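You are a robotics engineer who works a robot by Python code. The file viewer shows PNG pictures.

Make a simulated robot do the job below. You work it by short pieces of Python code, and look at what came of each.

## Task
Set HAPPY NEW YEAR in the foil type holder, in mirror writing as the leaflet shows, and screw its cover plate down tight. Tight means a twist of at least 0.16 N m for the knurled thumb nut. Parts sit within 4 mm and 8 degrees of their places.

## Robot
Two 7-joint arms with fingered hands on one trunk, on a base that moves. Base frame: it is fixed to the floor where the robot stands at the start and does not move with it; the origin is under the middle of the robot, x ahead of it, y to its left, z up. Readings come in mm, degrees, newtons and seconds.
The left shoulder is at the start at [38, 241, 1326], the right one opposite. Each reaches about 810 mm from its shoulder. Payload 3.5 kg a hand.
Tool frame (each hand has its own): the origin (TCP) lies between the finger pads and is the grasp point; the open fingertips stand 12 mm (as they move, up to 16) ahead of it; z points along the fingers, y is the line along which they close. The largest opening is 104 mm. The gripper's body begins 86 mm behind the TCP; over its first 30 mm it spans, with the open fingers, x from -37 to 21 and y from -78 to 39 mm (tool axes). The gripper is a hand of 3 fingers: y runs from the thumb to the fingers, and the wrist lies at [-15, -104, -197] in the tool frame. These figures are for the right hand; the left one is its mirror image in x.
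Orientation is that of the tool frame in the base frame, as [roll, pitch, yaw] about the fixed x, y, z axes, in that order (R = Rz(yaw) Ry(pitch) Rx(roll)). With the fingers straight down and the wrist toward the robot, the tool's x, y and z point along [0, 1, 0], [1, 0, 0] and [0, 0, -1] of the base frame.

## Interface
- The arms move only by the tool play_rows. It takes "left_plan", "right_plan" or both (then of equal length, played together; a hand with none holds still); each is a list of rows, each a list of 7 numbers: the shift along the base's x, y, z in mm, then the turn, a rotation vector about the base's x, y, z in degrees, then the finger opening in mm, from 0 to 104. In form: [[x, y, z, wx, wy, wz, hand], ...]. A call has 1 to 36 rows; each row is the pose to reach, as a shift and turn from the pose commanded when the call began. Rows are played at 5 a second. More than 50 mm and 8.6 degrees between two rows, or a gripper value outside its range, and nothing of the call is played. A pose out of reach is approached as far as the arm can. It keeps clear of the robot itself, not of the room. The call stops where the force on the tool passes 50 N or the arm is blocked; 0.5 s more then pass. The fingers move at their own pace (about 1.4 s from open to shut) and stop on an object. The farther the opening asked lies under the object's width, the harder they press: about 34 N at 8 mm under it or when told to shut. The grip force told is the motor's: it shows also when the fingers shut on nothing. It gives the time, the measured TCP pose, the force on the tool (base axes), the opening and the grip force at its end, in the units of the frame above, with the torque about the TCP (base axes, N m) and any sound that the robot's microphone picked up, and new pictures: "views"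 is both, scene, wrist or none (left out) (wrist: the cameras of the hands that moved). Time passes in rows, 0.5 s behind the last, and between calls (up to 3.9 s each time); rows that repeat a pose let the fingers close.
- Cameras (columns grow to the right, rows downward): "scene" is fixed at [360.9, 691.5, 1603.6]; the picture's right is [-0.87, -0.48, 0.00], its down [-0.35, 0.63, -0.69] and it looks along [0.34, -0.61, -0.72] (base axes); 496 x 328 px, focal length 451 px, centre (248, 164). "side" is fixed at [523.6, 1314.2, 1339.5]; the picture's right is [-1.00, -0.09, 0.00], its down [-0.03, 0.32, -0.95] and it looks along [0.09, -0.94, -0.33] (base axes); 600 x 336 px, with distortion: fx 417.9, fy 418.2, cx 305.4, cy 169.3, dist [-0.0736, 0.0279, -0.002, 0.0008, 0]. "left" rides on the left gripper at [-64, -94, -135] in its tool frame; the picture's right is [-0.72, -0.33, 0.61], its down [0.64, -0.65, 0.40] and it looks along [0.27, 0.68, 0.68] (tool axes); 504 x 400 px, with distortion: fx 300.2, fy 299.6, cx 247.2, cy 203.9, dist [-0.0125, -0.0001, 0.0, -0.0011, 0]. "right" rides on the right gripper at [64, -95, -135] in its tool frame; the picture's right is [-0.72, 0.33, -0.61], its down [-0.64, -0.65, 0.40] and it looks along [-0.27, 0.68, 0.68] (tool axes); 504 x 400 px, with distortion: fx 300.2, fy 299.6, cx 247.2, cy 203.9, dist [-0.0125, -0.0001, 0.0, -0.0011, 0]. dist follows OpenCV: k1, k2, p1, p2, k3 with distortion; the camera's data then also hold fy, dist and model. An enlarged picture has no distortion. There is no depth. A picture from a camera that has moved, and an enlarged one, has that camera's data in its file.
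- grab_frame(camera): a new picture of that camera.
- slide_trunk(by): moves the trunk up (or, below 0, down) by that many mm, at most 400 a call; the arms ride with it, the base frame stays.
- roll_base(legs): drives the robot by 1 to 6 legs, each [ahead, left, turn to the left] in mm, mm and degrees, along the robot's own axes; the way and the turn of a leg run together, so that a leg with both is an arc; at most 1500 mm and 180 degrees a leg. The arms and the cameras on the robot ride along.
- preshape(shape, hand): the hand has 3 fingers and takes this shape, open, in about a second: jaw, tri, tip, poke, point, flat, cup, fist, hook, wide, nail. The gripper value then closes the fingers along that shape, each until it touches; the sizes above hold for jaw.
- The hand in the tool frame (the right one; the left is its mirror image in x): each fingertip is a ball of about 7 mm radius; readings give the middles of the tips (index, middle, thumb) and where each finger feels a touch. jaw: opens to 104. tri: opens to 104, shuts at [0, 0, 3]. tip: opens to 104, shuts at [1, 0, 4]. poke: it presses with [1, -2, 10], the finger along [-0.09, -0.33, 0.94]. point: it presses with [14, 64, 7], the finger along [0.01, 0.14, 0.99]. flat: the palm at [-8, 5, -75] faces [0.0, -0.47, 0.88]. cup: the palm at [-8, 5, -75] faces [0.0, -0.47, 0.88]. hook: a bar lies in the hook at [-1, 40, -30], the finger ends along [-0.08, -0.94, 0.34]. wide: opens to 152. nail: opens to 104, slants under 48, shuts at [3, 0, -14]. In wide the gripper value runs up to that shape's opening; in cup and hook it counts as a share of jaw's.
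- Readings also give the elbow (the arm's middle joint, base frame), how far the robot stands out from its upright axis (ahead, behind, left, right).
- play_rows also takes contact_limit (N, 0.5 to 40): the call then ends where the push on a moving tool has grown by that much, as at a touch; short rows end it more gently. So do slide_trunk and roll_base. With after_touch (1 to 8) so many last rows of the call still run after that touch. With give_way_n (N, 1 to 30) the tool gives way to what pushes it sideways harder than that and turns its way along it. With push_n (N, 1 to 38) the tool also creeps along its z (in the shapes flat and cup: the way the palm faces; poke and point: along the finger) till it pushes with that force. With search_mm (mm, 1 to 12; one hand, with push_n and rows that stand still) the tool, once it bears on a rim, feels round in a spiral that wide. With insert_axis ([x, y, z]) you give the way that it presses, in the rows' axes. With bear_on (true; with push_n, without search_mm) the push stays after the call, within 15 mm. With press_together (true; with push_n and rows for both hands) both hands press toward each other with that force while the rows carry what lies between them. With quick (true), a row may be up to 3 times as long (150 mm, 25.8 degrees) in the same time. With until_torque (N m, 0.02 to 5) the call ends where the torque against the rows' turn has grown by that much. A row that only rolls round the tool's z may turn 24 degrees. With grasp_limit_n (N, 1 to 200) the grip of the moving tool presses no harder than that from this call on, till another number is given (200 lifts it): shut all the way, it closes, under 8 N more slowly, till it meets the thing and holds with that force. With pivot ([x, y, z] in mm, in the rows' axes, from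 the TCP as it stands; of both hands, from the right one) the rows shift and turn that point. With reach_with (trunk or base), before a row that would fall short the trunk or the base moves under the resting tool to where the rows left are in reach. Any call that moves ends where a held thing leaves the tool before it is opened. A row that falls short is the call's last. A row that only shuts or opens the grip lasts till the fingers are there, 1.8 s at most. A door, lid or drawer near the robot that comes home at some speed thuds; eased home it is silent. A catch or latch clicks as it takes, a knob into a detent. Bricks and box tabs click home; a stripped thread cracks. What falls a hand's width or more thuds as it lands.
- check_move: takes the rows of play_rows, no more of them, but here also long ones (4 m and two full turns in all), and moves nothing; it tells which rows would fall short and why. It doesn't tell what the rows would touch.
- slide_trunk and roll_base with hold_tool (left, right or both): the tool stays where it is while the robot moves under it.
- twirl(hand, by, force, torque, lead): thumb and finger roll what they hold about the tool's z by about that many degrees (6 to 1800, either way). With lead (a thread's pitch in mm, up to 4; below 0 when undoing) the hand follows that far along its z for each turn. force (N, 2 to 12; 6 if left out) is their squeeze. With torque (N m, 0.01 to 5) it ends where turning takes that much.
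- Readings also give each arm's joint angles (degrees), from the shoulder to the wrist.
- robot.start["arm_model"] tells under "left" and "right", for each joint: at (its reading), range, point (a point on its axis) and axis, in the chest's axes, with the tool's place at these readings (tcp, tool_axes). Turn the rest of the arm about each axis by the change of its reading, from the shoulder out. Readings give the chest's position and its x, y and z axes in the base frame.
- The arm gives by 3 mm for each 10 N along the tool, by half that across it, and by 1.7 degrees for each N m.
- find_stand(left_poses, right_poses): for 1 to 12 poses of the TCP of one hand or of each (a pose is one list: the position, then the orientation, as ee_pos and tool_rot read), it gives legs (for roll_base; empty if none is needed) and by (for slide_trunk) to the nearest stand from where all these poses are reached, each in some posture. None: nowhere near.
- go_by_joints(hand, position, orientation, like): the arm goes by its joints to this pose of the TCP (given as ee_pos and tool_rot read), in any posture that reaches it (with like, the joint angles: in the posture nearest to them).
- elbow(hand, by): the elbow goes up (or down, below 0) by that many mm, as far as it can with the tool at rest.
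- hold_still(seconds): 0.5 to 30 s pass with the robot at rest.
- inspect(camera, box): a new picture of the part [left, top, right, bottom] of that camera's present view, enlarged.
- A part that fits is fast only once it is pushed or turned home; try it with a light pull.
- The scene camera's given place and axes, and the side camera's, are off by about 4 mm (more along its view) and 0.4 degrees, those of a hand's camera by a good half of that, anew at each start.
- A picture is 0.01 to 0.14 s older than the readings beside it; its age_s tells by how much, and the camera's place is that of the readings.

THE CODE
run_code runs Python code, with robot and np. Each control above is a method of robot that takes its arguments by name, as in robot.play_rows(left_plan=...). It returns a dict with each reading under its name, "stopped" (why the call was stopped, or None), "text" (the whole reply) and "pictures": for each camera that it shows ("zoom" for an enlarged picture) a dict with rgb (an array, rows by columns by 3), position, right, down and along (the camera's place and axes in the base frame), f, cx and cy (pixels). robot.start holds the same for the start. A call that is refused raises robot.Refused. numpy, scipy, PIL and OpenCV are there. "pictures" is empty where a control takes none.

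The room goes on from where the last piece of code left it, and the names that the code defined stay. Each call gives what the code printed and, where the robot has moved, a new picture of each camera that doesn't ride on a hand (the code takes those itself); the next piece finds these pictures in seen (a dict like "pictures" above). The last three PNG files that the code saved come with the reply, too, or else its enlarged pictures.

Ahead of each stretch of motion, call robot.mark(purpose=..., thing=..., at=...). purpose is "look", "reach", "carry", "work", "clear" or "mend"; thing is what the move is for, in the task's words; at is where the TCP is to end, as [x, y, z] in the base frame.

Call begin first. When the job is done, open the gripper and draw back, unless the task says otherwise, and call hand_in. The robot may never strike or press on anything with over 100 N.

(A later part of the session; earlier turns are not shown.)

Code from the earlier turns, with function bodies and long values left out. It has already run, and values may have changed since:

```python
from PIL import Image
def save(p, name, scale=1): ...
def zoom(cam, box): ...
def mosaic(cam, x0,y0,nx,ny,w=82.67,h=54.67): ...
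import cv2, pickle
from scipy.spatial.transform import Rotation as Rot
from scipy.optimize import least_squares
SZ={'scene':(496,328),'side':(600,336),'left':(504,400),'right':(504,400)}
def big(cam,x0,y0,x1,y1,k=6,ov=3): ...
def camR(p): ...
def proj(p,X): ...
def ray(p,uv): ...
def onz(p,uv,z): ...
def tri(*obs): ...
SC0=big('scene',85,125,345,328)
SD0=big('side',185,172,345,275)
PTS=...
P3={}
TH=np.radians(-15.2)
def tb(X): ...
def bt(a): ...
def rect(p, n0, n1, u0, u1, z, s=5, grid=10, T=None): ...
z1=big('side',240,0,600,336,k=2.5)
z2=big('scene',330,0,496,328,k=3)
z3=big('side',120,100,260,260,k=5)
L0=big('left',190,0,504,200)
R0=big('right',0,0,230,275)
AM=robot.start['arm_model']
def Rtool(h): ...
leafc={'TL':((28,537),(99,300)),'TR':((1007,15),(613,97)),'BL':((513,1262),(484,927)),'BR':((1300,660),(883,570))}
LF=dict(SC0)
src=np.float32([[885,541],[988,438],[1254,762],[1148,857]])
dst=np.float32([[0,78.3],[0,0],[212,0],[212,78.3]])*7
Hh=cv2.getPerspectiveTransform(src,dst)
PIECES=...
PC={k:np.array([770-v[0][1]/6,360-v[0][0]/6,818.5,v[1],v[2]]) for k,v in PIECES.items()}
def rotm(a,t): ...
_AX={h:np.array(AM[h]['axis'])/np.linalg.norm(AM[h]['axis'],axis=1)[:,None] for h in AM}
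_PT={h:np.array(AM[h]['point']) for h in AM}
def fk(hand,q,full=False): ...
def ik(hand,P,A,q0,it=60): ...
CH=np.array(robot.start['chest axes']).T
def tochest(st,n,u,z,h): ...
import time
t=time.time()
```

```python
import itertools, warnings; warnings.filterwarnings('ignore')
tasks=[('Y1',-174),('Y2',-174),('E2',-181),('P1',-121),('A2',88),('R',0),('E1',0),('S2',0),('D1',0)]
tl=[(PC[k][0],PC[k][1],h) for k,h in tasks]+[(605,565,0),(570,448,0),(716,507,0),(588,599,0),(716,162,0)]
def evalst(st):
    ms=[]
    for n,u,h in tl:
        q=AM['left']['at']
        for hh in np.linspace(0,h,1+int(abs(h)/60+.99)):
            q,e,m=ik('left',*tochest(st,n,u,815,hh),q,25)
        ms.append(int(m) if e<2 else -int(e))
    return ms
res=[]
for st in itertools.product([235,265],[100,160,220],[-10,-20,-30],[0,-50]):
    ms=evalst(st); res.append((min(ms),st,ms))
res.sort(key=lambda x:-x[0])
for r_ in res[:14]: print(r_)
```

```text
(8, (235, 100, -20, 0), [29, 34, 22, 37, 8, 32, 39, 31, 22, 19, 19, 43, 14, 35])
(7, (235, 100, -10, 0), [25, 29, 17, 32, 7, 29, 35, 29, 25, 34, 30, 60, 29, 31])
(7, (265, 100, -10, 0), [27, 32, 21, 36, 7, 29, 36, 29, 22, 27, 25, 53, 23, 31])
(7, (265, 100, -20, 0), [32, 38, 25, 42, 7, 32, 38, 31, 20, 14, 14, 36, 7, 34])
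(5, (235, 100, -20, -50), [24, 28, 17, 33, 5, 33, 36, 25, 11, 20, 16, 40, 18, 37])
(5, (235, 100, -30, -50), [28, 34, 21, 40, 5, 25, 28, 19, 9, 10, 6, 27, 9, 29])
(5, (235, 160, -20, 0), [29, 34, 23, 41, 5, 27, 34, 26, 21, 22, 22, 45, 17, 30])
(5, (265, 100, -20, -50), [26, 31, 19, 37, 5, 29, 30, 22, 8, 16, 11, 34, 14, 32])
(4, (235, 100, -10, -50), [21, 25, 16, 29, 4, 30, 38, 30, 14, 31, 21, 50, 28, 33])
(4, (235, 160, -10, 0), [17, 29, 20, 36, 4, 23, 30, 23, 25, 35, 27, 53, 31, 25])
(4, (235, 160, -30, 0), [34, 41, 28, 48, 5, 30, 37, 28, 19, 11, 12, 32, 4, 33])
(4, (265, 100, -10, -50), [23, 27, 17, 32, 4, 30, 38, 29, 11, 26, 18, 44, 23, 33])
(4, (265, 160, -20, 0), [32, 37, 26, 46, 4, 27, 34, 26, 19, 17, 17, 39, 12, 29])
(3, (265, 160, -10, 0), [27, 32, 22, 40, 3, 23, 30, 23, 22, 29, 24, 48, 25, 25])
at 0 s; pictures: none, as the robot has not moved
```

```python
def pose6(n,u,z,h):
    return [float(v) for v in bt([n,u,z])]+[180.,0.,float((90+h+np.degrees(TH)+180)%360-180)]
for extra in ([],[(PC['A2'][0],PC['A2'][1],88)],[(PC['A2'][0],PC['A2'][1],-92),(605,495,-180)]):
    base=[(PC[k][0],PC[k][1],h) for k,h in [('Y1',-174),('E2',-181),('P1',-121),('R',0),('E1',0),('S2',0)]]+[(605,565,0),(716,507,0),(588,599,0)]
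    r=robot.find_stand(left_poses=[pose6(n,u,815,h) for n,u,h in base+extra])
    print(r['text'])
for st in [(245,60,-15,0),(245,100,-15,0),(245,40,-10,0),(245,80,-15,30),(245,60,-20,30),(230,60,-15,30)]:
    print(st,evalst(st))
    for (n,u,h) in [(PC['A2'][0],PC['A2'][1],88),(605,495,-180),(570,548,-180),(PC['Y1'][0],PC['Y1'][1],-174),(PC['E2'][0],PC['E2'][1],-181)]:
        q=AM['left']['at']
        for hh in np.linspace(0,h,5): q,e,m=ik('left',*tochest(st,n,u,815,hh),q,30)
        print('   ',h,np.round(q),round(e,1),round(m))
```

```text
legs: [[225.0, 0.0, 0.0]]
by: -400.0
legs: [[225.0, 0.0, 0.0]]
by: -400.0
legs: [[225.0, 0.0, 0.0]]
by: -400.0
(245, 60, -15, 0) [27, 32, 19, 33, 9, 34, 40, 33, 23, 23, 21, 48, 20, 36]
    88 [ -10.  -12.   -7.  103.  -49. -102.  103.] 0.0 11
    -180 [  26.   62.  -55.   65.   83.  -91. -169.] 0.0 3
    -180 [  15.   67.  -48.   66.   84.  -87. -172.] 4.9 0
    -174 [  51.   28.  -79.   63.   91.  -87. -129.] 0.0 28
    -181 [  47.   43.  -74.   60.   87.  -93. -152.] 0.0 20
(245, 100, -15, 0) [27, 33, 21, 36, 7, 31, 37, 30, 22, 24, 22, 49, 20, 33]
    88 [  -7.  -14.  -11.   99.  -51. -104.  107.] 0.0 9
    -180 [  27.   60.  -57.   71.   83.  -91. -161.] 0.0 11
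    -180 [  15.   66.  -47.   73.   83.  -88. -167.] 0.0 5
    -174 [  52.   22.  -80.   58.   91.  -87. -127.] 0.0 28
    -181 [  49.   39.  -76.   60.   88.  -92. -148.] 0.0 23
(245, 40, -10, 0) [25, 29, 14, 29, 10, 34, 41, 34, 26, 31, 26, 58, 30, 36]
    88 [  -8.  -11.   -9.  102.  -49. -100.  100.] 0.0 12
    -180 [  38.   56.  -67.   57.   83.  -92. -172.] 2.9 0
    -180 [  32.   62.  -64.   57.   84.  -88. -172.] 12.9 0
    -174 [  53.   23.  -81.   57.   91.  -89. -134.] 0.0 26
    -181 [  52.   36.  -77.   51.   86.  -94. -158.] 0.0 14
(245, 80, -15, 30) [30, 36, 17, 36, 10, 31, 37, 31, 29, 25, 24, 51, 20, 33]
    88 [  -7.  -11.  -10.   94.  -47. -100.  110.] 0.0 12
    -180 [ 43.  59. -87.  60. -83.  79.  12.] 0.0 36
    -180 [ 34.  65. -80.  61. -84.  77.   6.] 0.0 38
    -174 [  50.   21.  -80.   52.   90.  -85. -133.] 0.0 30
    -181 [  47.   36.  -75.   51.   86.  -90. -155.] 0.0 17
(245, 60, -20, 30) [33, 40, 17, 37, 11, 34, 40, 33, 23, 13, 17, 42, 14, 36]
    88 [-12. -10.  -4. 100. -45. -98. 109.] 0.0 13
    -180 [ 32.  65. -78.  61. -81.  76.   8.] 0.0 39
    -180 [ 25.  70. -76.  60. -79.  72.   1.] 0.0 43
    -174 [  46.   32.  -78.   62.   91.  -82. -131.] 0.0 33
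    -181 [  40.   45.  -68.   58.   86.  -89. -154.] 0.0 18
(230, 60, -15, 30) [28, 34, 10, 25, 11, 33, 39, 32, 31, 28, 26, 55, 26, 35]
    88 [ -6. -10.  -7.  94. -46. -98. 107.] 0.0 13
    -180 [  32.   54.  -61.   51.   83.  -88. -172.] 4.7 0
    -180 [  24.   60.  -57.   52.   84.  -85. -172.] 13.9 0
    -174 [  50.   22.  -78.   48.   90.  -86. -138.] 0.0 29
    -181 [  48.   34.  -73.   43.   85.  -91. -161.] 0.0 11
at 0 s; pictures: scene, side
```

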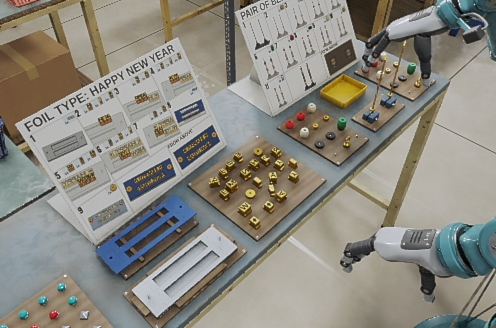

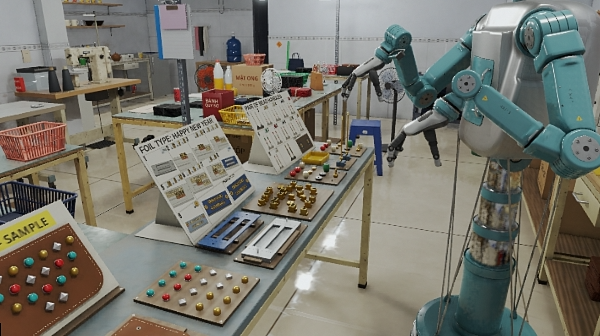

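```python
robot.mark(purpose='reach',thing='first diamond type piece',at=[float(v) for v in bt([567,331,815])])
r=robot.roll_base(legs=[[248,90,-30]])
print(r['text'])
r=robot.preshape(shape='tip',hand='left')
print(r['text'])
LAST=r
L1=big('left',0,0,504,400,k=3); save(L1,'L1.png')
```

```text
time: 2.2
left_ee_pos: [700.2, 107.2, 1009.5]
left_tool_rot: [-180.0, -0.1, 60.6]
left_contact_force: [-0.4, 0.6, 0.6]
left_ft_torque: [-0.03, 0.0, 0.02]
left_grip_width: 103.6
left_grasp_force: 0.0
left_shape: jaw
left_fingertips: [[-6.1, 57.5, 2.8], [11.6, 59.1, 4.1], [-0.5, -59.4, 1.6]]
left_joint angles: [-9.1, 34.6, 1.9, 142.8, 23.4, -88.9, 25.8]
left_elbow: [475.4, 378.2, 1076.0]
right_ee_pos: [621.5, -279.9, 1104.1]
right_tool_rot: [180.0, 0.1, 60.5]
right_contact_force: [-1.1, 0.1, 0.4]
right_ft_torque: [0.01, -0.02, -0.01]
right_grip_width: 103.3
right_grasp_force: 0.1
right_shape: jaw
right_fingertips: [[5.7, 58.0, 2.7], [-10.6, 58.8, 3.7], [0.3, -58.8, 2.0]]
right_joint angles: [41.4, 7.9, -34.9, 117.7, 8.1, -114.2, 38.3]
right_elbow: [341.4, -327.6, 1103.9]
trunk travel left (down, up): [-421.0, 333.0]
robot x, y, heading: [262.2, 26.4, -29.4]
stands out: [540.0, 240.0, 485.0, 333.0]
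chest position: [277.3, 17.5, 1328.3]
chest axes: [[0.8699, -0.4906, -0.0515], [0.4912, 0.871, -0.0001], [0.0449, -0.0252, 0.9987]]
time: 3.1
left_ee_pos: [700.3, 107.0, 1009.7]
left_tool_rot: [-180.0, -0.1, 60.6]
left_contact_force: [0.4, 0.0, 0.4]
left_ft_torque: [-0.01, 0.02, 0.02]
left_grip_width: 103.0
left_grasp_force: 0.1
left_shape: tip
left_fingertips: [[-1.2, 57.9, 3.0], [9.6, -3.9, -46.3], [-0.5, -59.4, 1.6]]
left_joint angles: [-9.1, 34.5, 1.9, 142.8, 23.4, -88.9, 25.8]
left_elbow: [475.4, 378.2, 1076.0]
right_ee_pos: [621.5, -280.1, 1104.3]
right_tool_rot: [180.0, 0.1, 60.5]
right_contact_force: [0.3, -0.3, 0.0]
right_ft_torque: [0.0, 0.0, -0.02]
right_grip_width: 103.3
right_grasp_force: 0.1
right_shape: jaw
right_fingertips: [[5.7, 58.0, 2.7], [-10.6, 58.8, 3.7], [0.3, -58.8, 2.0]]
right_joint angles: [41.4, 7.9, -34.9, 117.7, 8.1, -114.2, 38.3]
right_elbow: [341.4, -327.6, 1103.9]
trunk travel left (down, up): [-421.0, 333.0]
robot x, y, heading: [262.7, 26.3, -29.4]
stands out: [540.0, 240.0, 485.0, 333.0]
chest position: [277.3, 17.6, 1328.3]
chest axes: [[0.8697, -0.4909, -0.0511], [0.4915, 0.8709, 0.0], [0.0445, -0.0251, 0.9987]]
at 3 s; pictures: scene, side, L1.png
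```

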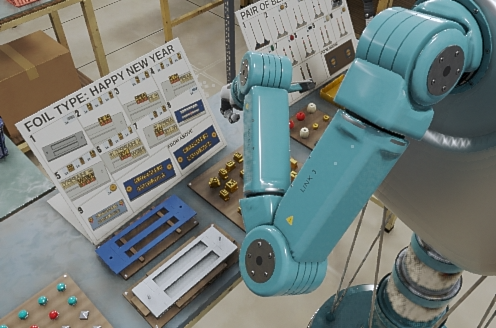

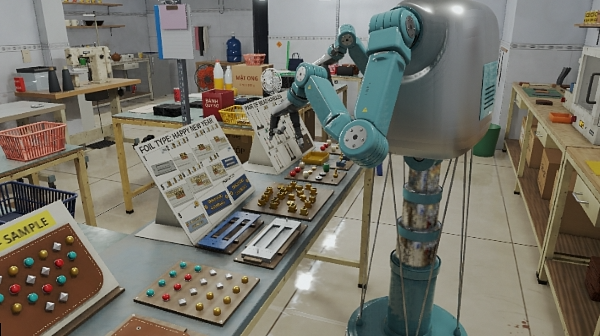

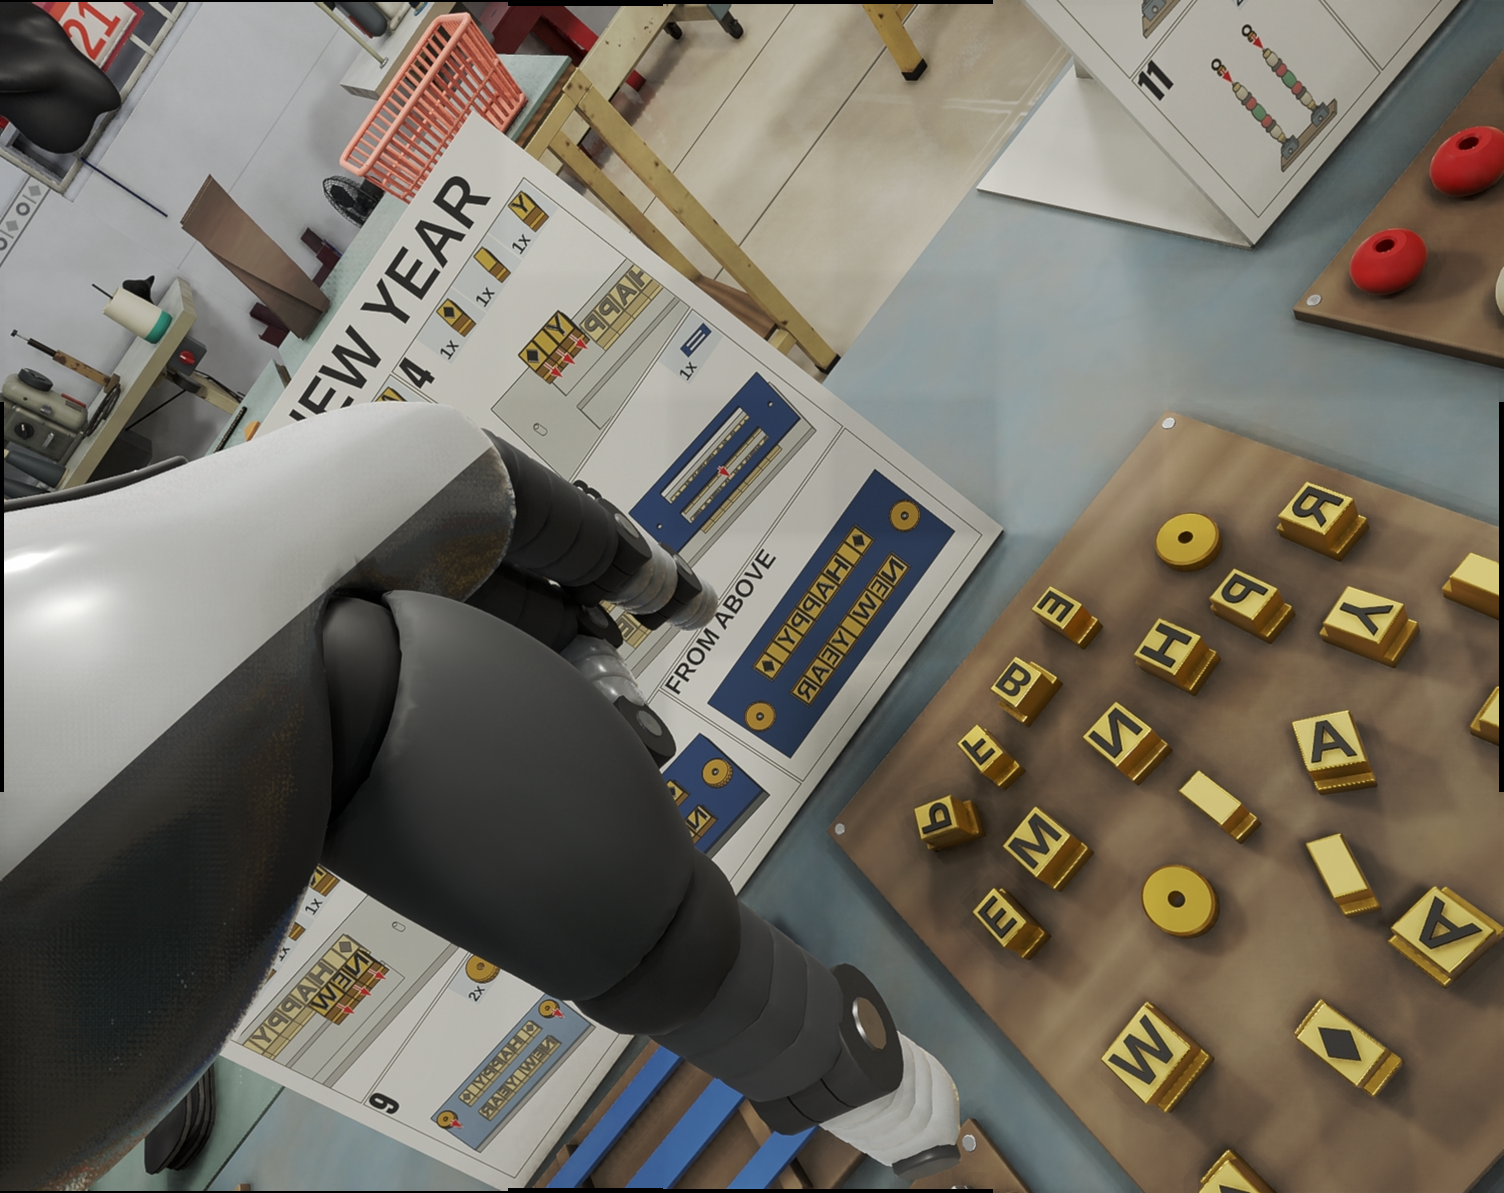

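```python
RT=Rot.from_euler('z',TH).as_matrix()   # table -> base
def eul(e): return Rot.from_euler('xyz',e,degrees=True).as_matrix()
def cur(r=None):
    r=r or LAST
    return RT.T@np.array(r['left_ee_pos']), RT.T@eul(r['left_tool_rot'])
def head(Rm): return np.degrees(np.arctan2(Rm[1,1],Rm[0,1]))
def mkrows(ps,Rs,ws,P0=None,R0_=None):
    if P0 is None: P0,R0_=cur()
    return [[float(v) for v in np.r_[RT@(p-P0),RT@Rot.from_matrix(Rm@R0_.T).as_rotvec(degrees=True),w]] for p,Rm,w in zip(ps,Rs,ws)]
print(cur(),head(cur()[1]))
def chk(wps):
    ps=[np.array(w[:3],float) for w in wps]; Rs=[Rtool(w[3]) for w in wps]
    r=robot.check_move(left_plan=mkrows(ps,Rs,[30]*len(ps))); return r['text']
a=PC['A2'];print('A2+88',chk([(605,480,860,0),(590,350,860,44),(a[0],a[1],860,88),(a[0],a[1],814,88)]))
print('A2-92',chk([(605,480,860,0),(a[0],a[1],860,-92),(a[0],a[1],814,-92),(590,350,860,-135),(605,500,860,-179),(605,500,814,-179)]))
for k,h in [('Y1',-174),('Y2',-174),('E2',-181),('P1',-121)]:
    a=PC[k];print(k,chk([(605,480,860,0),(610,350,860,h/2),(a[0],a[1],860,h),(a[0],a[1],814,h),(610,350,860,h/2),(605,530,860,0)]))
print(chk([(605,565,814,0),(570,565,814,0),(570,448,814,0),(716,507,808,0),(588,599,815,0),(588,599,815,-60),(588,599,815,30),(677,137,814,0)]))
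```

```text
(array([ 647.75,  286.87, 1009.7 ]), array([[ 0.25,  0.97,  0.  ],
       [ 0.97, -0.25,  0.  ],
       [ 0.  , -0.  , -1.  ]])) -14.199999999999998
A2+88 left hand would fall short: row 3 (row 3: the arm would meet the robot's body; short by 15.0 mm and 6.0 degrees; another posture of the arm reaches the last pose; with reach_with the robot looks for a place from which the rows are in reach)
left fingertips at the last pose, as now bent (base frame): [[632.0, 132.0, 810.0], [604.0, 76.0, 859.0], [597.0, 21.0, 811.0]]
A2-92 every row is in reach
left fingertips at the last pose, as now bent (base frame): [[659.0, 339.0, 810.0], [716.0, 314.0, 859.0], [772.0, 310.0, 811.0]]
Y1 every row is in reach
left fingertips at the last pose, as now bent (base frame): [[778.0, 337.0, 856.0], [721.0, 363.0, 905.0], [666.0, 368.0, 857.0]]
Y2 every row is in reach
left fingertips at the last pose, as now bent (base frame): [[778.0, 337.0, 856.0], [721.0, 363.0, 905.0], [666.0, 368.0, 857.0]]
E2 every row is in reach
left fingertips at the last pose, as now bent (base frame): [[778.0, 337.0, 856.0], [721.0, 363.0, 905.0], [666.0, 368.0, 857.0]]
P1 every row is in reach
left fingertips at the last pose, as now bent (base frame): [[778.0, 337.0, 856.0], [721.0, 363.0, 905.0], [666.0, 368.0, 857.0]]
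every row is in reach
left fingertips at the last pose, as now bent (base frame): [[745.0, -61.0, 810.0], [687.0, -35.0, 859.0], [632.0, -30.0, 811.0]]
at 3 s; pictures: scene, side
```

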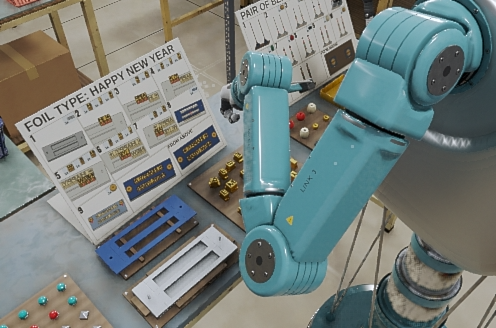

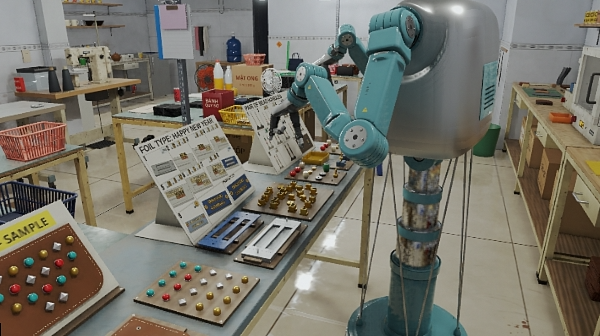

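```python
L1h=big('left',255,120,504,400)
def mkview(p):
    return dict(rgb=p['rgb'],f=p['f'],cx=p['cx'],cy=p['cy'],C=RT.T@np.asarray(p['position'],float),R=camR(p)@RT,C0=RT.T@np.asarray(p['position'],float),R0=camR(p)@RT)
def vp(v,X,C=None,R=None):
    c=(np.asarray(X,float)-(v['C'] if C is None else C))@(v['R'] if R is None else R).T
    return np.stack([v['cx']+v['f']*c[...,0]/c[...,2],v['cy']+v['f']*c[...,1]/c[...,2]],-1)
def vray(v,uv):
    d=np.array([(uv[0]-v['cx'])/v['f'],(uv[1]-v['cy'])/v['f'],1.])@v['R']; return d/np.linalg.norm(d)
def vonz(v,uv,z):
    d=vray(v,uv); return v['C']+d*(z-v['C'][2])/d[2]
def rv(w): return cv2.Rodrigues(np.radians(np.asarray(w,float)))[0]
V={'sc':mkview(SC0),'sd':mkview(SD0),'L0':mkview(L0),'R0':mkview(R0),'L1':mkview(L1h)}
OBS={'sc':{k:a for k,(a,b) in PTS.items()},'sd':{k:tuple(np.array(b)/1.5) for k,(a,b) in PTS.items()}}
OBS['sc'].update(hb_FR=(765.5,598),c_FR=(536,416))
OBS['L0']=dict(tray_sFL=(619,348),tray_sNR=(1793,126),tray_sNL=(805,758),hb_NR=(672.5,856),hb_FR=(597,648),cb_NR=(515,627),cb_NL=(110,925),c_holeL=(81,821),c_holeR=(467.5,520),nut1=(933.5,377),dia1=(807,613),dia2=(986.5,467),h_FR=(559,657),h_NR=(615,828),c_NR=(527,567),c_FR=(481,433),c_FL=(53,776),c_NL=(61,905))
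OBS['R0']=dict(tray_sFL=(765,570),tray_sFR=(1211,1137.5),tray_sNR=(668.5,1523),tray_sNL=(25,753.5),hb_FR=(296,536),cb_NR=(353,445),c_holeR=(516.5,394),nut1=(580.5,864),nut2=(1047.5,1074),dia1=(198,736.5),dia2=(375.5,909),h_FR=(246,481),c_NR=(417,448),c_FR=(655,412))
l1=dict(tray_sFL=(839.5,829),tray_sFR=(1168,423),nut1=(1176,899),nut2=(1185,537.5),dia2=(1342,1042),hb_FR=(968,1142))
OBS['L1']={k:((a-L1['cx'])/L1['f']*L1h['f']+L1h['cx'],(b-L1['cy'])/L1['f']*L1h['f']+L1h['cy']) for k,(a,b) in l1.items()}
names=list(P3)+['hb_FR','c_FR']; X0=np.array([tb(P3[k]) for k in P3]+[[636,392,794],[755,401,808]])
vn=list(V); sig={'sc':(4,.4),'sd':(4,.4),'L0':(2.4,.3),'R0':(2.4,.3),'L1':(2.4,.3)}
flat=[['tray_sFL','tray_sFR','tray_sNR','tray_sNL'],['hb_FL','hb_NL','hb_NR','hb_FR'],['h_FL','h_NL','h_NR','h_FR'],['dia1','dia2'],['nut1','nut2']]
def resBA(x):
    Xs=x[30:].reshape(-1,3); out=[]
    for i,k in enumerate(vn):
        d=x[6*i:6*i+6]; v=V[k]; C=v['C0']+d[:3]; R=v['R0']@rv(d[3:])
        idx=[names.index(n) for n in OBS[k]]
        out.append(((vp(v,Xs[idx],C,R)-np.array(list(OBS[k].values())))/0.8).ravel())
        out.append(d[:3]/sig[k][0]); out.append(d[3:]/sig[k][1])
    for g in flat:
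        z=Xs[[names.index(n) for n in g],2]; out.append((z-z.mean())/0.1)
    return np.concatenate(out)
s=least_squares(resBA,np.r_[np.zeros(30),X0.ravel()],loss='soft_l1')
print(np.sqrt(np.mean(s.fun**2)))
for i,k in enumerate(vn):
    d=s.x[6*i:6*i+6]; V[k]['C']=V[k]['C0']+d[:3]; V[k]['R']=V[k]['R0']@rv(d[3:]); print(k,d)
W3=dict(zip(names,s.x[30:].reshape(-1,3)))
for k in W3: print(k,W3[k])
save(L1h,'L1h.png')
```

```text
0.7990331111834049
sc [-3.05 -1.55  4.96  0.29  0.04 -0.1 ]
sd [ 0.25 -1.29  0.2  -0.07 -0.09  0.03]
L0 [ 0.71 -0.29 -1.07 -0.43 -0.13  0.22]
R0 [-0.02 -0.44  1.38 -0.12  0.06 -0.15]
L1 [ 0.12  2.36 -1.75 -0.14 -0.01  0.36]
tray_sFL [768.75 337.73 789.86]
tray_sFR [770.14 100.21 789.87]
tray_sNR [547.66  98.92 789.87]
tray_sNL [546.35 336.35 789.85]
hb_FL [640.1  614.41 787.74]
hb_NL [542.46 613.83 787.73]
hb_NR [543.68 380.49 787.74]
cb_NL [671.96 591.92 790.05]
cb_NR [673.16 404.06 789.92]
h_FL [630.91 604.87 800.94]
h_NL [550.97 604.18 800.94]
h_NR [552.54 389.91 800.92]
h_FR [631.94 389.82 800.95]
studL_top [592.01 590.85 813.19]
studR_top [592.48 403.25 813.73]
c_holeL [721.03 591.99 802.68]
c_holeR [722.14 404.24 802.25]
c_FL [759.85 606.42 802.03]
c_NL [681.33 605.18 802.39]
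c_NR [681.22 391.19 802.09]
nut1 [639.9  261.59 798.46]
nut2 [724.09 145.87 798.44]
dia1 [571.85 317.71 810.74]
dia2 [579.35 262.81 810.77]
p1_FL [621.54 563.18 801.13]
p1_FR [621.95 431.23 800.75]
p2_FL [586.68 562.48 799.71]
p2_NR [561.8  432.1  802.42]
hb_FR [641.75 380.95 787.72]
c_FR [761.62 390.71 802.33]
at 3 s; pictures: L1h.png
```

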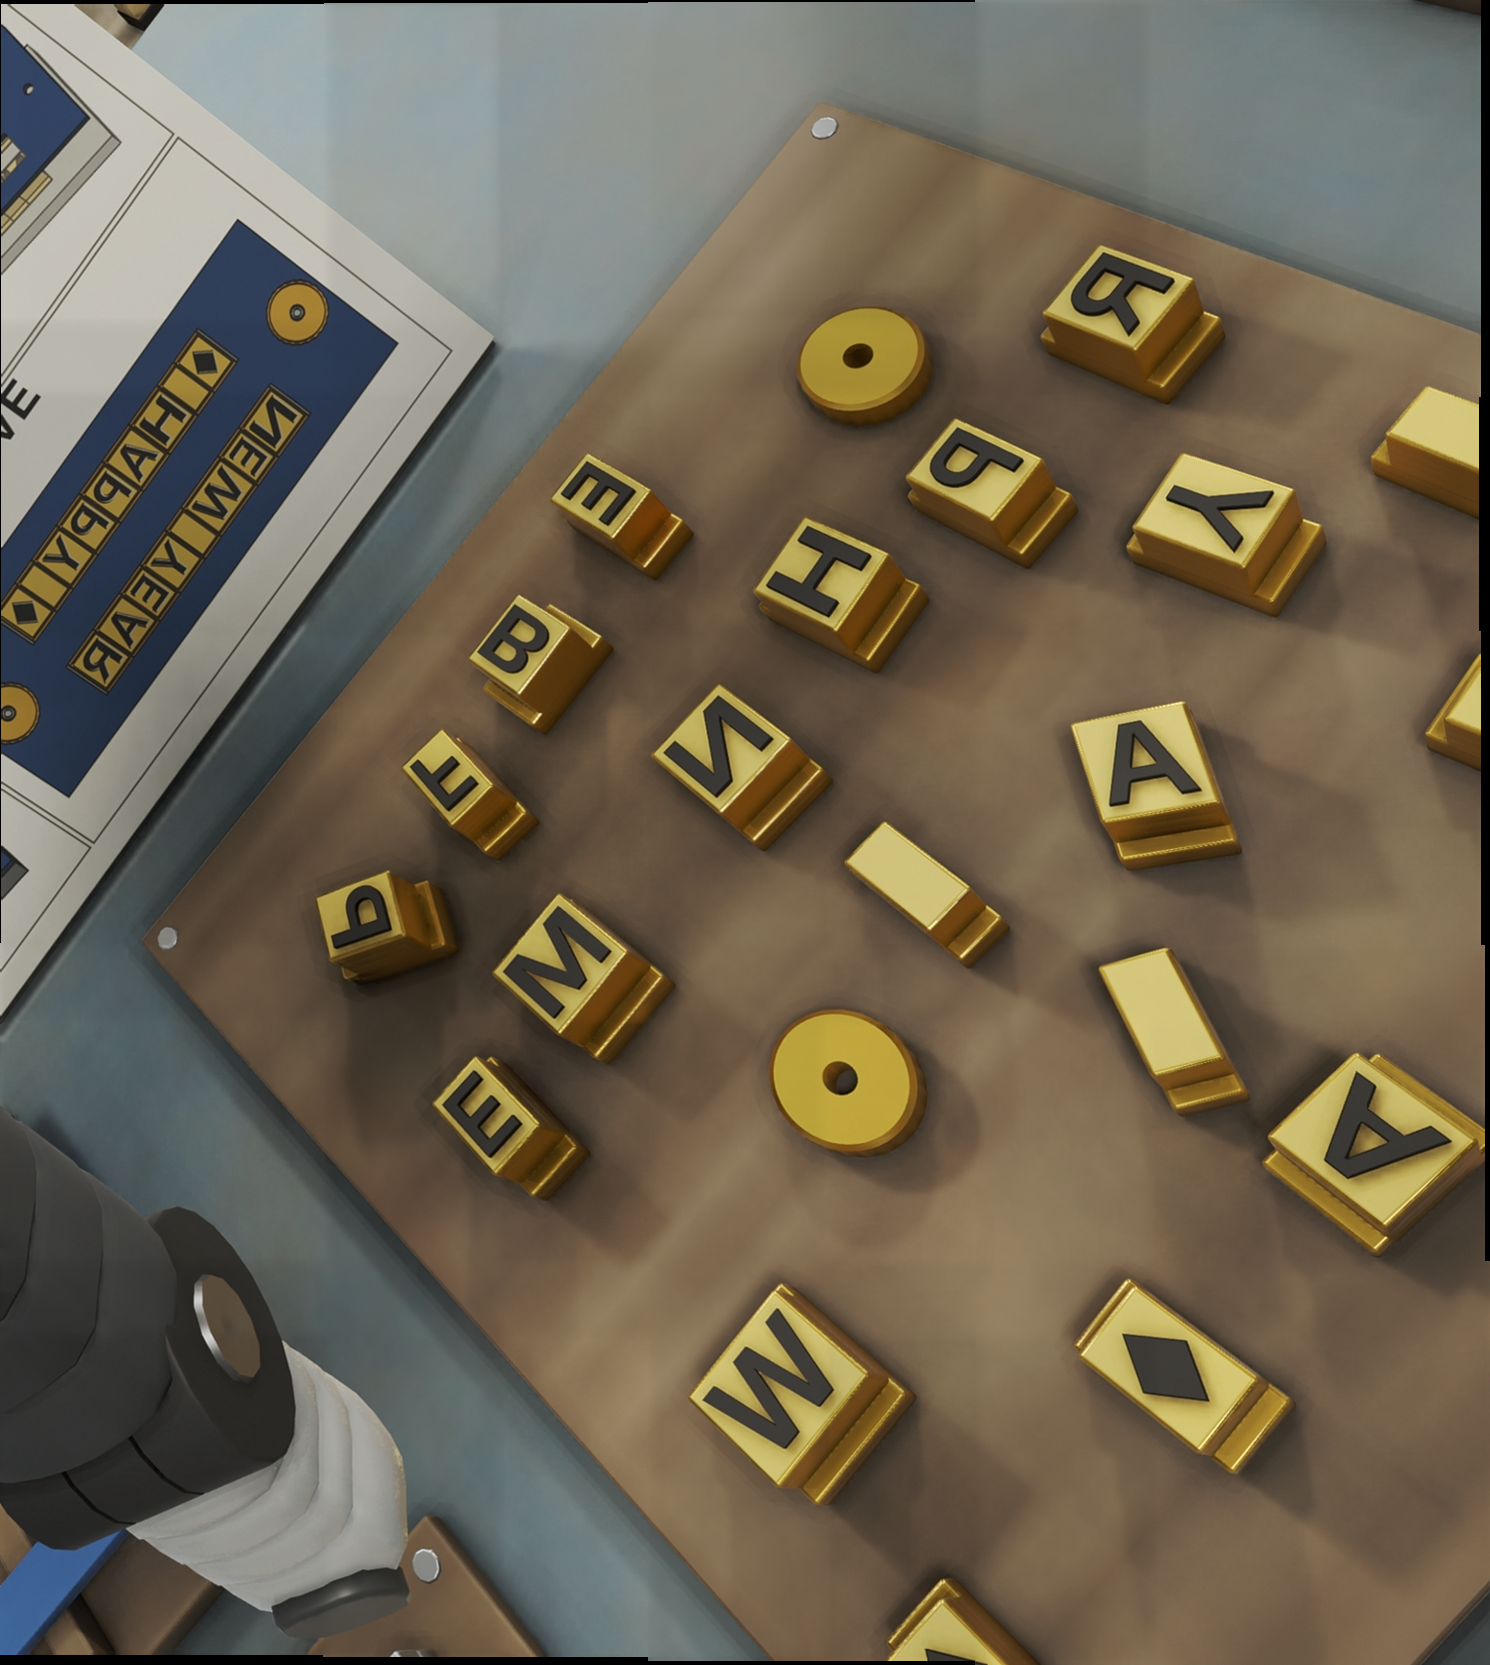

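```python
from scipy.spatial.transform import Slerp
LOG=[]
def play(rows,**kw):
    global LAST
    r=robot.play_rows(left_plan=rows,**kw); LAST=r; LOG.append(r)
    P,Rm=cur()
    print('t',r['time'],'stop',r['stopped'],'P',P,'h %.2f'%head(Rm),'tilt',np.degrees(Rm[:2,2]),'F',RT.T@np.array(r['left_contact_force']),'w',r['left_grip_width'],'gf',r['left_grasp_force'])
    return r
def ease(n): t=np.arange(1,n+1)/n; return 0.5*(t+ (3*t**2-2*t**3))
def line(P1,R1,w1,n=None,w0=None,step=32,ang=6.5):
    P0,R0_=cur(); w0=LAST['left_grip_width'] if w0 is None else w0
    dr=Rot.from_matrix(R1@R0_.T).as_rotvec()
    if n is None: n=int(max(1,np.ceil(max(np.linalg.norm(P1-P0)/step,np.degrees(np.linalg.norm(dr))/ang))))
    t=ease(n)
    return mkrows([P0+(P1-P0)*s for s in t],[Rot.from_rotvec(dr*s).as_matrix()@R0_ for s in t],[w0+(w1-w0)*s for s in t])
def mark(purpose,thing,P): robot.mark(purpose=purpose,thing=thing,at=[float(v) for v in RT@np.asarray(P,float)[:3]])
def snap(box=(190,130,470,400),k=6):
    p=big('left',*box,k=k); v=mkview(p); v['P'],v['Rt']=cur(); v['tips']=np.array(LAST['left_fingertips']); v['w']=LAST['left_grip_width']; return v
V['L0'].update(P=cur(robot.start)[0],Rt=cur(robot.start)[1],tips=np.array(robot.start['left_fingertips']))
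V['L1'].update(P=cur()[0],Rt=cur()[1],tips=np.array(LAST['left_fingertips']))
mark('reach','first diamond type piece',[571.9,317.7,809])
r=play(line(np.array([571.9,317.7,850.]),Rtool(0),32,n=7))
print(r['text'])
V['L2']=snap((190,60,504,400))
save(V['L2'],'L2.png')
```

```text
t 4.9 stop None P [570.03 318.5  851.5 ] h -0.10 tilt [-0.1 -0.2] F [-0.39 -0.1   0.2 ] w 36.9 gf 13.8
time: 4.9
left_ee_pos: [633.6, 157.9, 851.5]
left_tool_rot: [-179.9, 0.2, 74.7]
left_contact_force: [-0.4, 0.0, 0.2]
left_ft_torque: [-0.01, -0.02, 0.0]
left_grip_width: 36.9
left_grasp_force: 13.8
left_shape: tip
left_fingertips: [[-0.1, 23.6, 4.2], [8.5, -4.2, -47.5], [0.1, -26.1, 2.9]]
left_joint angles: [-35.7, 19.1, -0.6, 128.4, -4.2, -55.7, 32.5]
left_elbow: [327.3, 378.5, 1087.3]
right_ee_pos: [621.5, -280.1, 1104.3]
right_tool_rot: [180.0, 0.1, 60.5]
right_contact_force: [-0.3, 0.0, -0.2]
right_ft_torque: [0.02, 0.01, 0.01]
right_grip_width: 103.3
right_grasp_force: 0.1
right_shape: jaw
right_fingertips: [[5.7, 58.0, 2.7], [-10.6, 58.8, 3.7], [0.3, -58.8, 2.0]]
right_joint angles: [41.4, 7.9, -34.9, 117.7, 8.1, -114.2, 38.3]
right_elbow: [340.8, -325.9, 1103.0]
left joints allow a turn about the tool's z of: [60.0, -30.0]
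trunk travel left (down, up): [-421.0, 333.0]
robot x, y, heading: [262.7, 26.3, -29.4]
stands out: [540.0, 240.0, 401.0, 333.0]
chest position: [277.3, 17.5, 1328.3]
chest axes: [[0.8697, -0.4909, -0.0511], [0.4915, 0.8709, 0.0], [0.0445, -0.0251, 0.9987]]
at 5 s; pictures: scene, side
```

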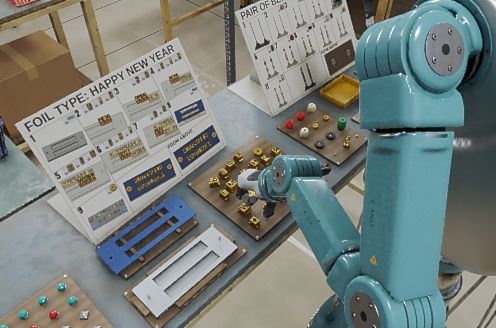

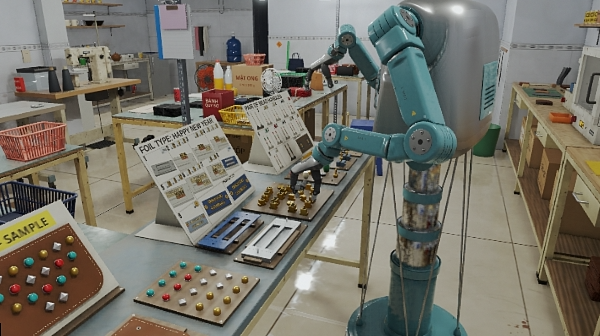

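```python
r=robot.grab_frame(camera='left'); print(r['text']); print(r.keys())
g=r['pictures']['left']; print(RT.T@g['position'],V['L2']['C0'])
import os; print(os.listdir('.'))
V['L2']=snap((190,60,504,400))
save(V['L2'],'L2b.png')
```

```text
taken
dict_keys(['stopped', 'text', 'taken', 'pictures'])
[476.5  253.91 987.4 ] [476.5  253.91 987.4 ]
['sc0.png', 's3.png', 'L1h.png', 'holder.png', 'now.json', '.link', 'r1.png', 'tray.png', 'leaf.png', '.new', 'a.png', 'top.png', 'R0.png', '.mark', 'c.png', 'L1.png', '.shown', 's2.png', 's1.png', 'right.jpg', 'printed.txt', 'left.jpg', 'r2.png', 'pics', 'sd0.png', 'L0.png', 'L2.png', 'side.png', 'b.png']
at 5 s; pictures: none, as the robot has not moved
```

```python
print(V['L2']['rgb'].shape)
save(V['L2'],'L2c.png',0.75)
for k in ['L0','L1','L2']:
    v=V[k]; print(k, v['Rt'].T@(v['C0']-v['P']), (v['R0']@v['Rt']).round(4).tolist())
```

```text
(2026, 1874, 3)
L0 [ -64.64  -94.6  -134.69] [[-0.7194, -0.3254, 0.6136], [0.6398, -0.6544, 0.4031], [0.2703, 0.6826, 0.679]]
L1 [ -65.08  -94.74 -134.81] [[-0.7212, -0.3252, 0.6117], [0.6392, -0.6528, 0.4065], [0.2671, 0.6842, 0.6787]]
L2 [ -65.22  -93.66 -135.51] [[-0.7197, -0.3256, 0.6133], [0.6394, -0.655, 0.4026], [0.2706, 0.6819, 0.6795]]
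at 5 s; pictures: L2c.png
```

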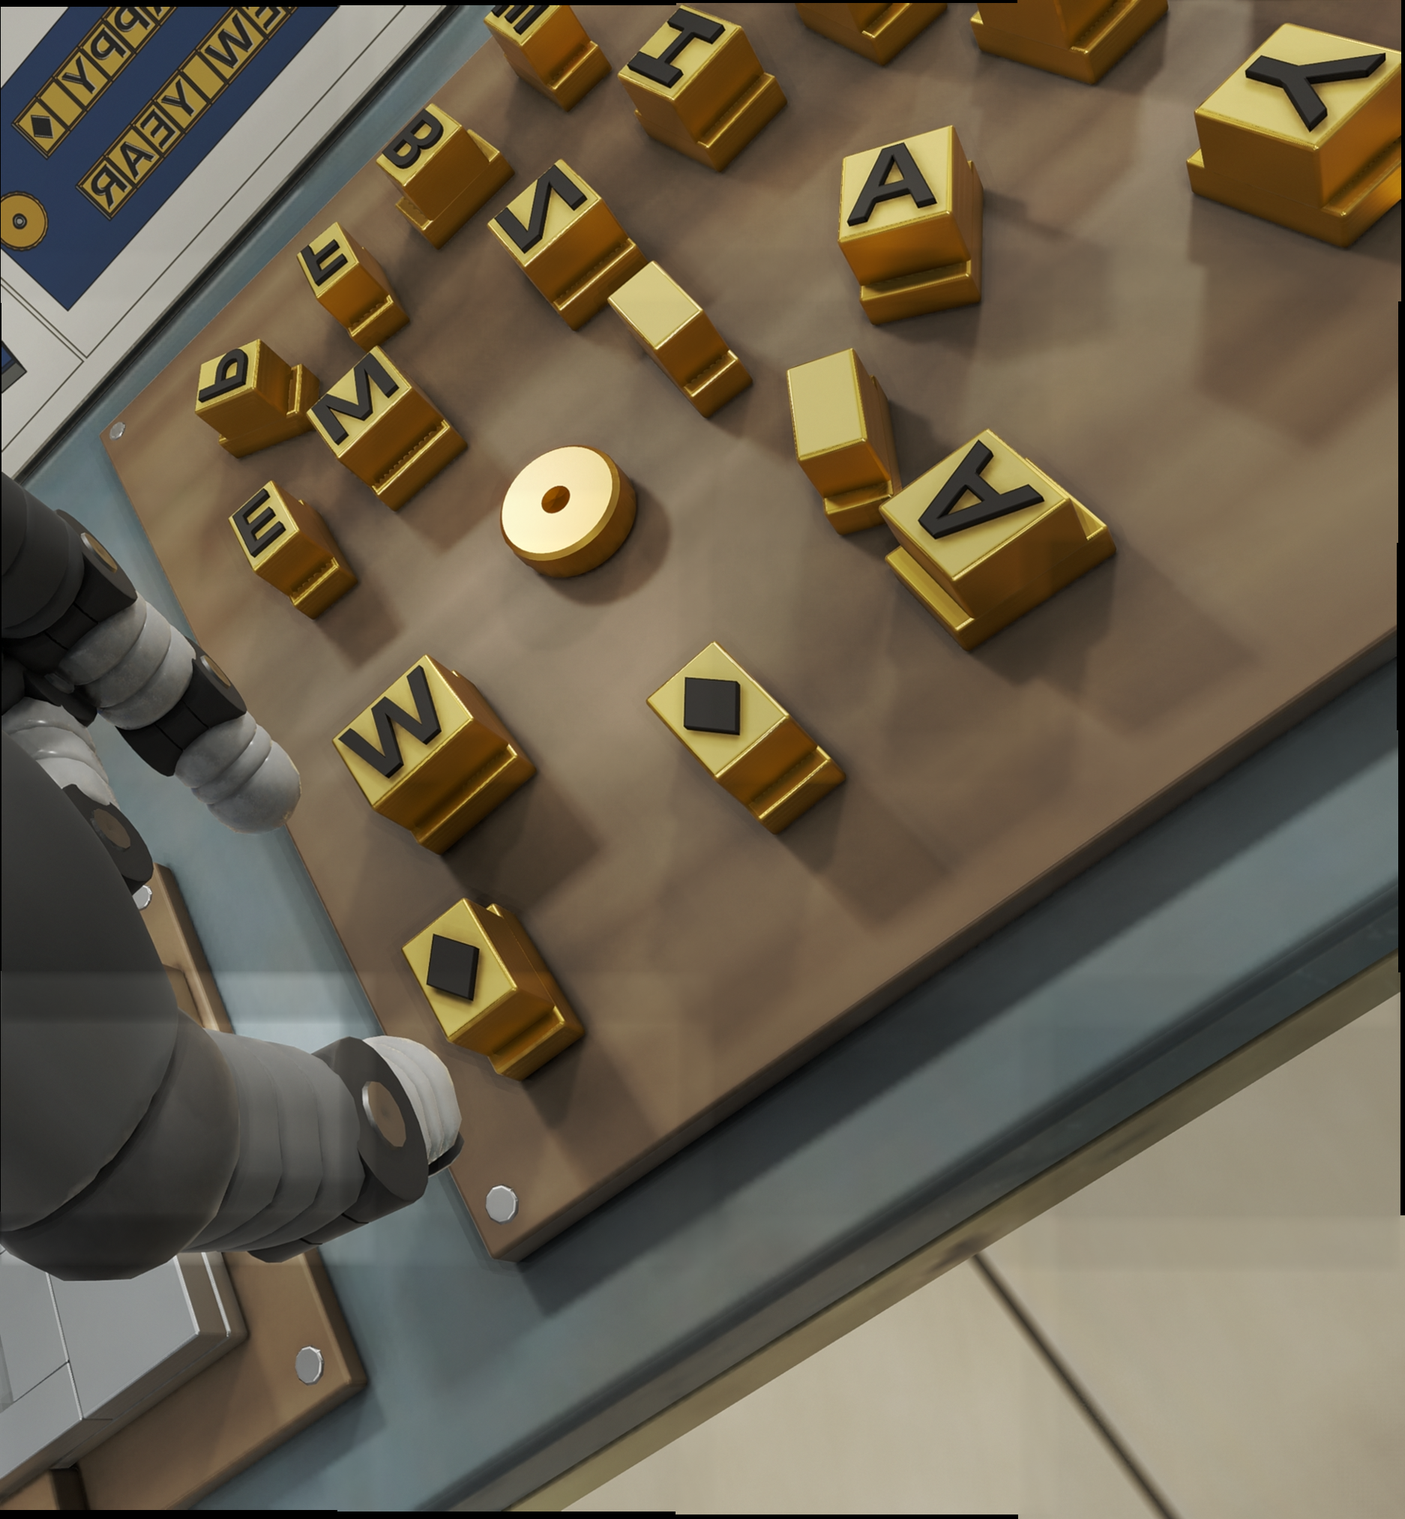

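```python
l2=dict(tray_sFL=(118,431),tray_sNL=(502,1203.5),hb_NR=(309.5,1365),nut1=(555.5,499.5),dia1=(451,966),dia2=(712,706),h_NR=(197,1334))
OBS['L2']={k:(a/0.75,b/0.75) for k,(a,b) in l2.items()}
def refit_view(v,obs):
    X=np.array([W3[k] for k in obs]); U=np.array(list(obs.values()))
    s=least_squares(lambda d:np.r_[(vp(v,X,v['C0']+d[:3],v['R0']@rv(d[3:]))-U).ravel()/1.5,d[:3]/3,d[3:]/.4],np.zeros(6))
    v['C']=v['C0']+s.x[:3]; v['R']=v['R0']@rv(s.x[3:]); return s.x,s.fun
print(refit_view(V['L2'],OBS['L2']))
def fixedview(cam,X,half=None):
    key={'scene':'sc','side':'sd'}[cam]; uv=proj(robot.start['pictures'][cam],RT@np.asarray(X,float)); W,H=SZ[cam]
    hx,hy=(W/12,H/12) if half is None else half
    v=mkview(big(cam,uv[0]-hx,uv[1]-hy,uv[0]+hx,uv[1]+hy)); v['C']=V[key]['C']; v['R']=V[key]['R']; return v
P,Rm=cur()
tips=np.array([[-0.1,21.3,4.2],[0.1,-23.6,3.0]])
ims=[]
FV={}
for cam in ['scene','side']:
    v=fixedview(cam,P+[0,0,-10]); FV[cam]=v; im=cv2.resize(v['rgb'],None,fx=2,fy=2,interpolation=cv2.INTER_CUBIC)
    for t in tips:
        X=P+Rm@t; uv=vp(v,X)*2; rad=7*v['f']/np.linalg.norm(X-v['C'])*2
        cv2.circle(im,(int(uv[0]*8),int(uv[1]*8)),int(rad*8),(255,0,0),1,cv2.LINE_AA,3)
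    ims.append(im[:650])
Image.fromarray(np.vstack([i[:,:980] for i in ims])).save('f.png')
def sph(v,X,r,n=40):
    d=X-v['C']; D=np.linalg.norm(d); d=d/D; a=np.cross(d,[0,0,1.]); a/=np.linalg.norm(a); b=np.cross(d,a); t=np.linspace(0,2*np.pi,n)[:,None]
    return vp(v,X-d*r*r/D+r*np.sqrt(1-r*r/D/D)*(np.cos(t)*a+np.sin(t)*b))
def poly(im,uv,col=(255,0,0),closed=False): cv2.polylines(im,[np.round((np.asarray(uv)-0.5)*8).astype(np.int32)],closed,col,1,cv2.LINE_AA,3)
v=V['L2']; im=v['rgb'].copy()
for t in tips: poly(im,sph(v,P+Rm@t,7))
Image.fromarray(im[850:1700,100:900]).save('g.png')
v=mkview(L1); v['C']=V['L1']['C']; v['R']=V['L1']['R']; im=v['rgb'].copy()
for t in V['L1']['tips']: poly(im,sph(v,V['L1']['P']+V['L1']['Rt']@t,7))
Image.fromarray(im[480:1190,550:1050]).resize((1000,1420),Image.LANCZOS).save('h.png')
```

```text
(array([-0.2 , -0.6 , -1.43, -0.36,  0.02,  0.41]), array([ 0.12, -0.32, -0.71, -0.39, -1.42, -0.68, -0.16,  0.68,  0.02,  0.23,  0.7 , -0.56,  1.46,  1.07, -0.07, -0.2 , -0.48, -0.91,  0.05,  1.02]))
at 5 s; pictures: f.png, g.png, h.png
```

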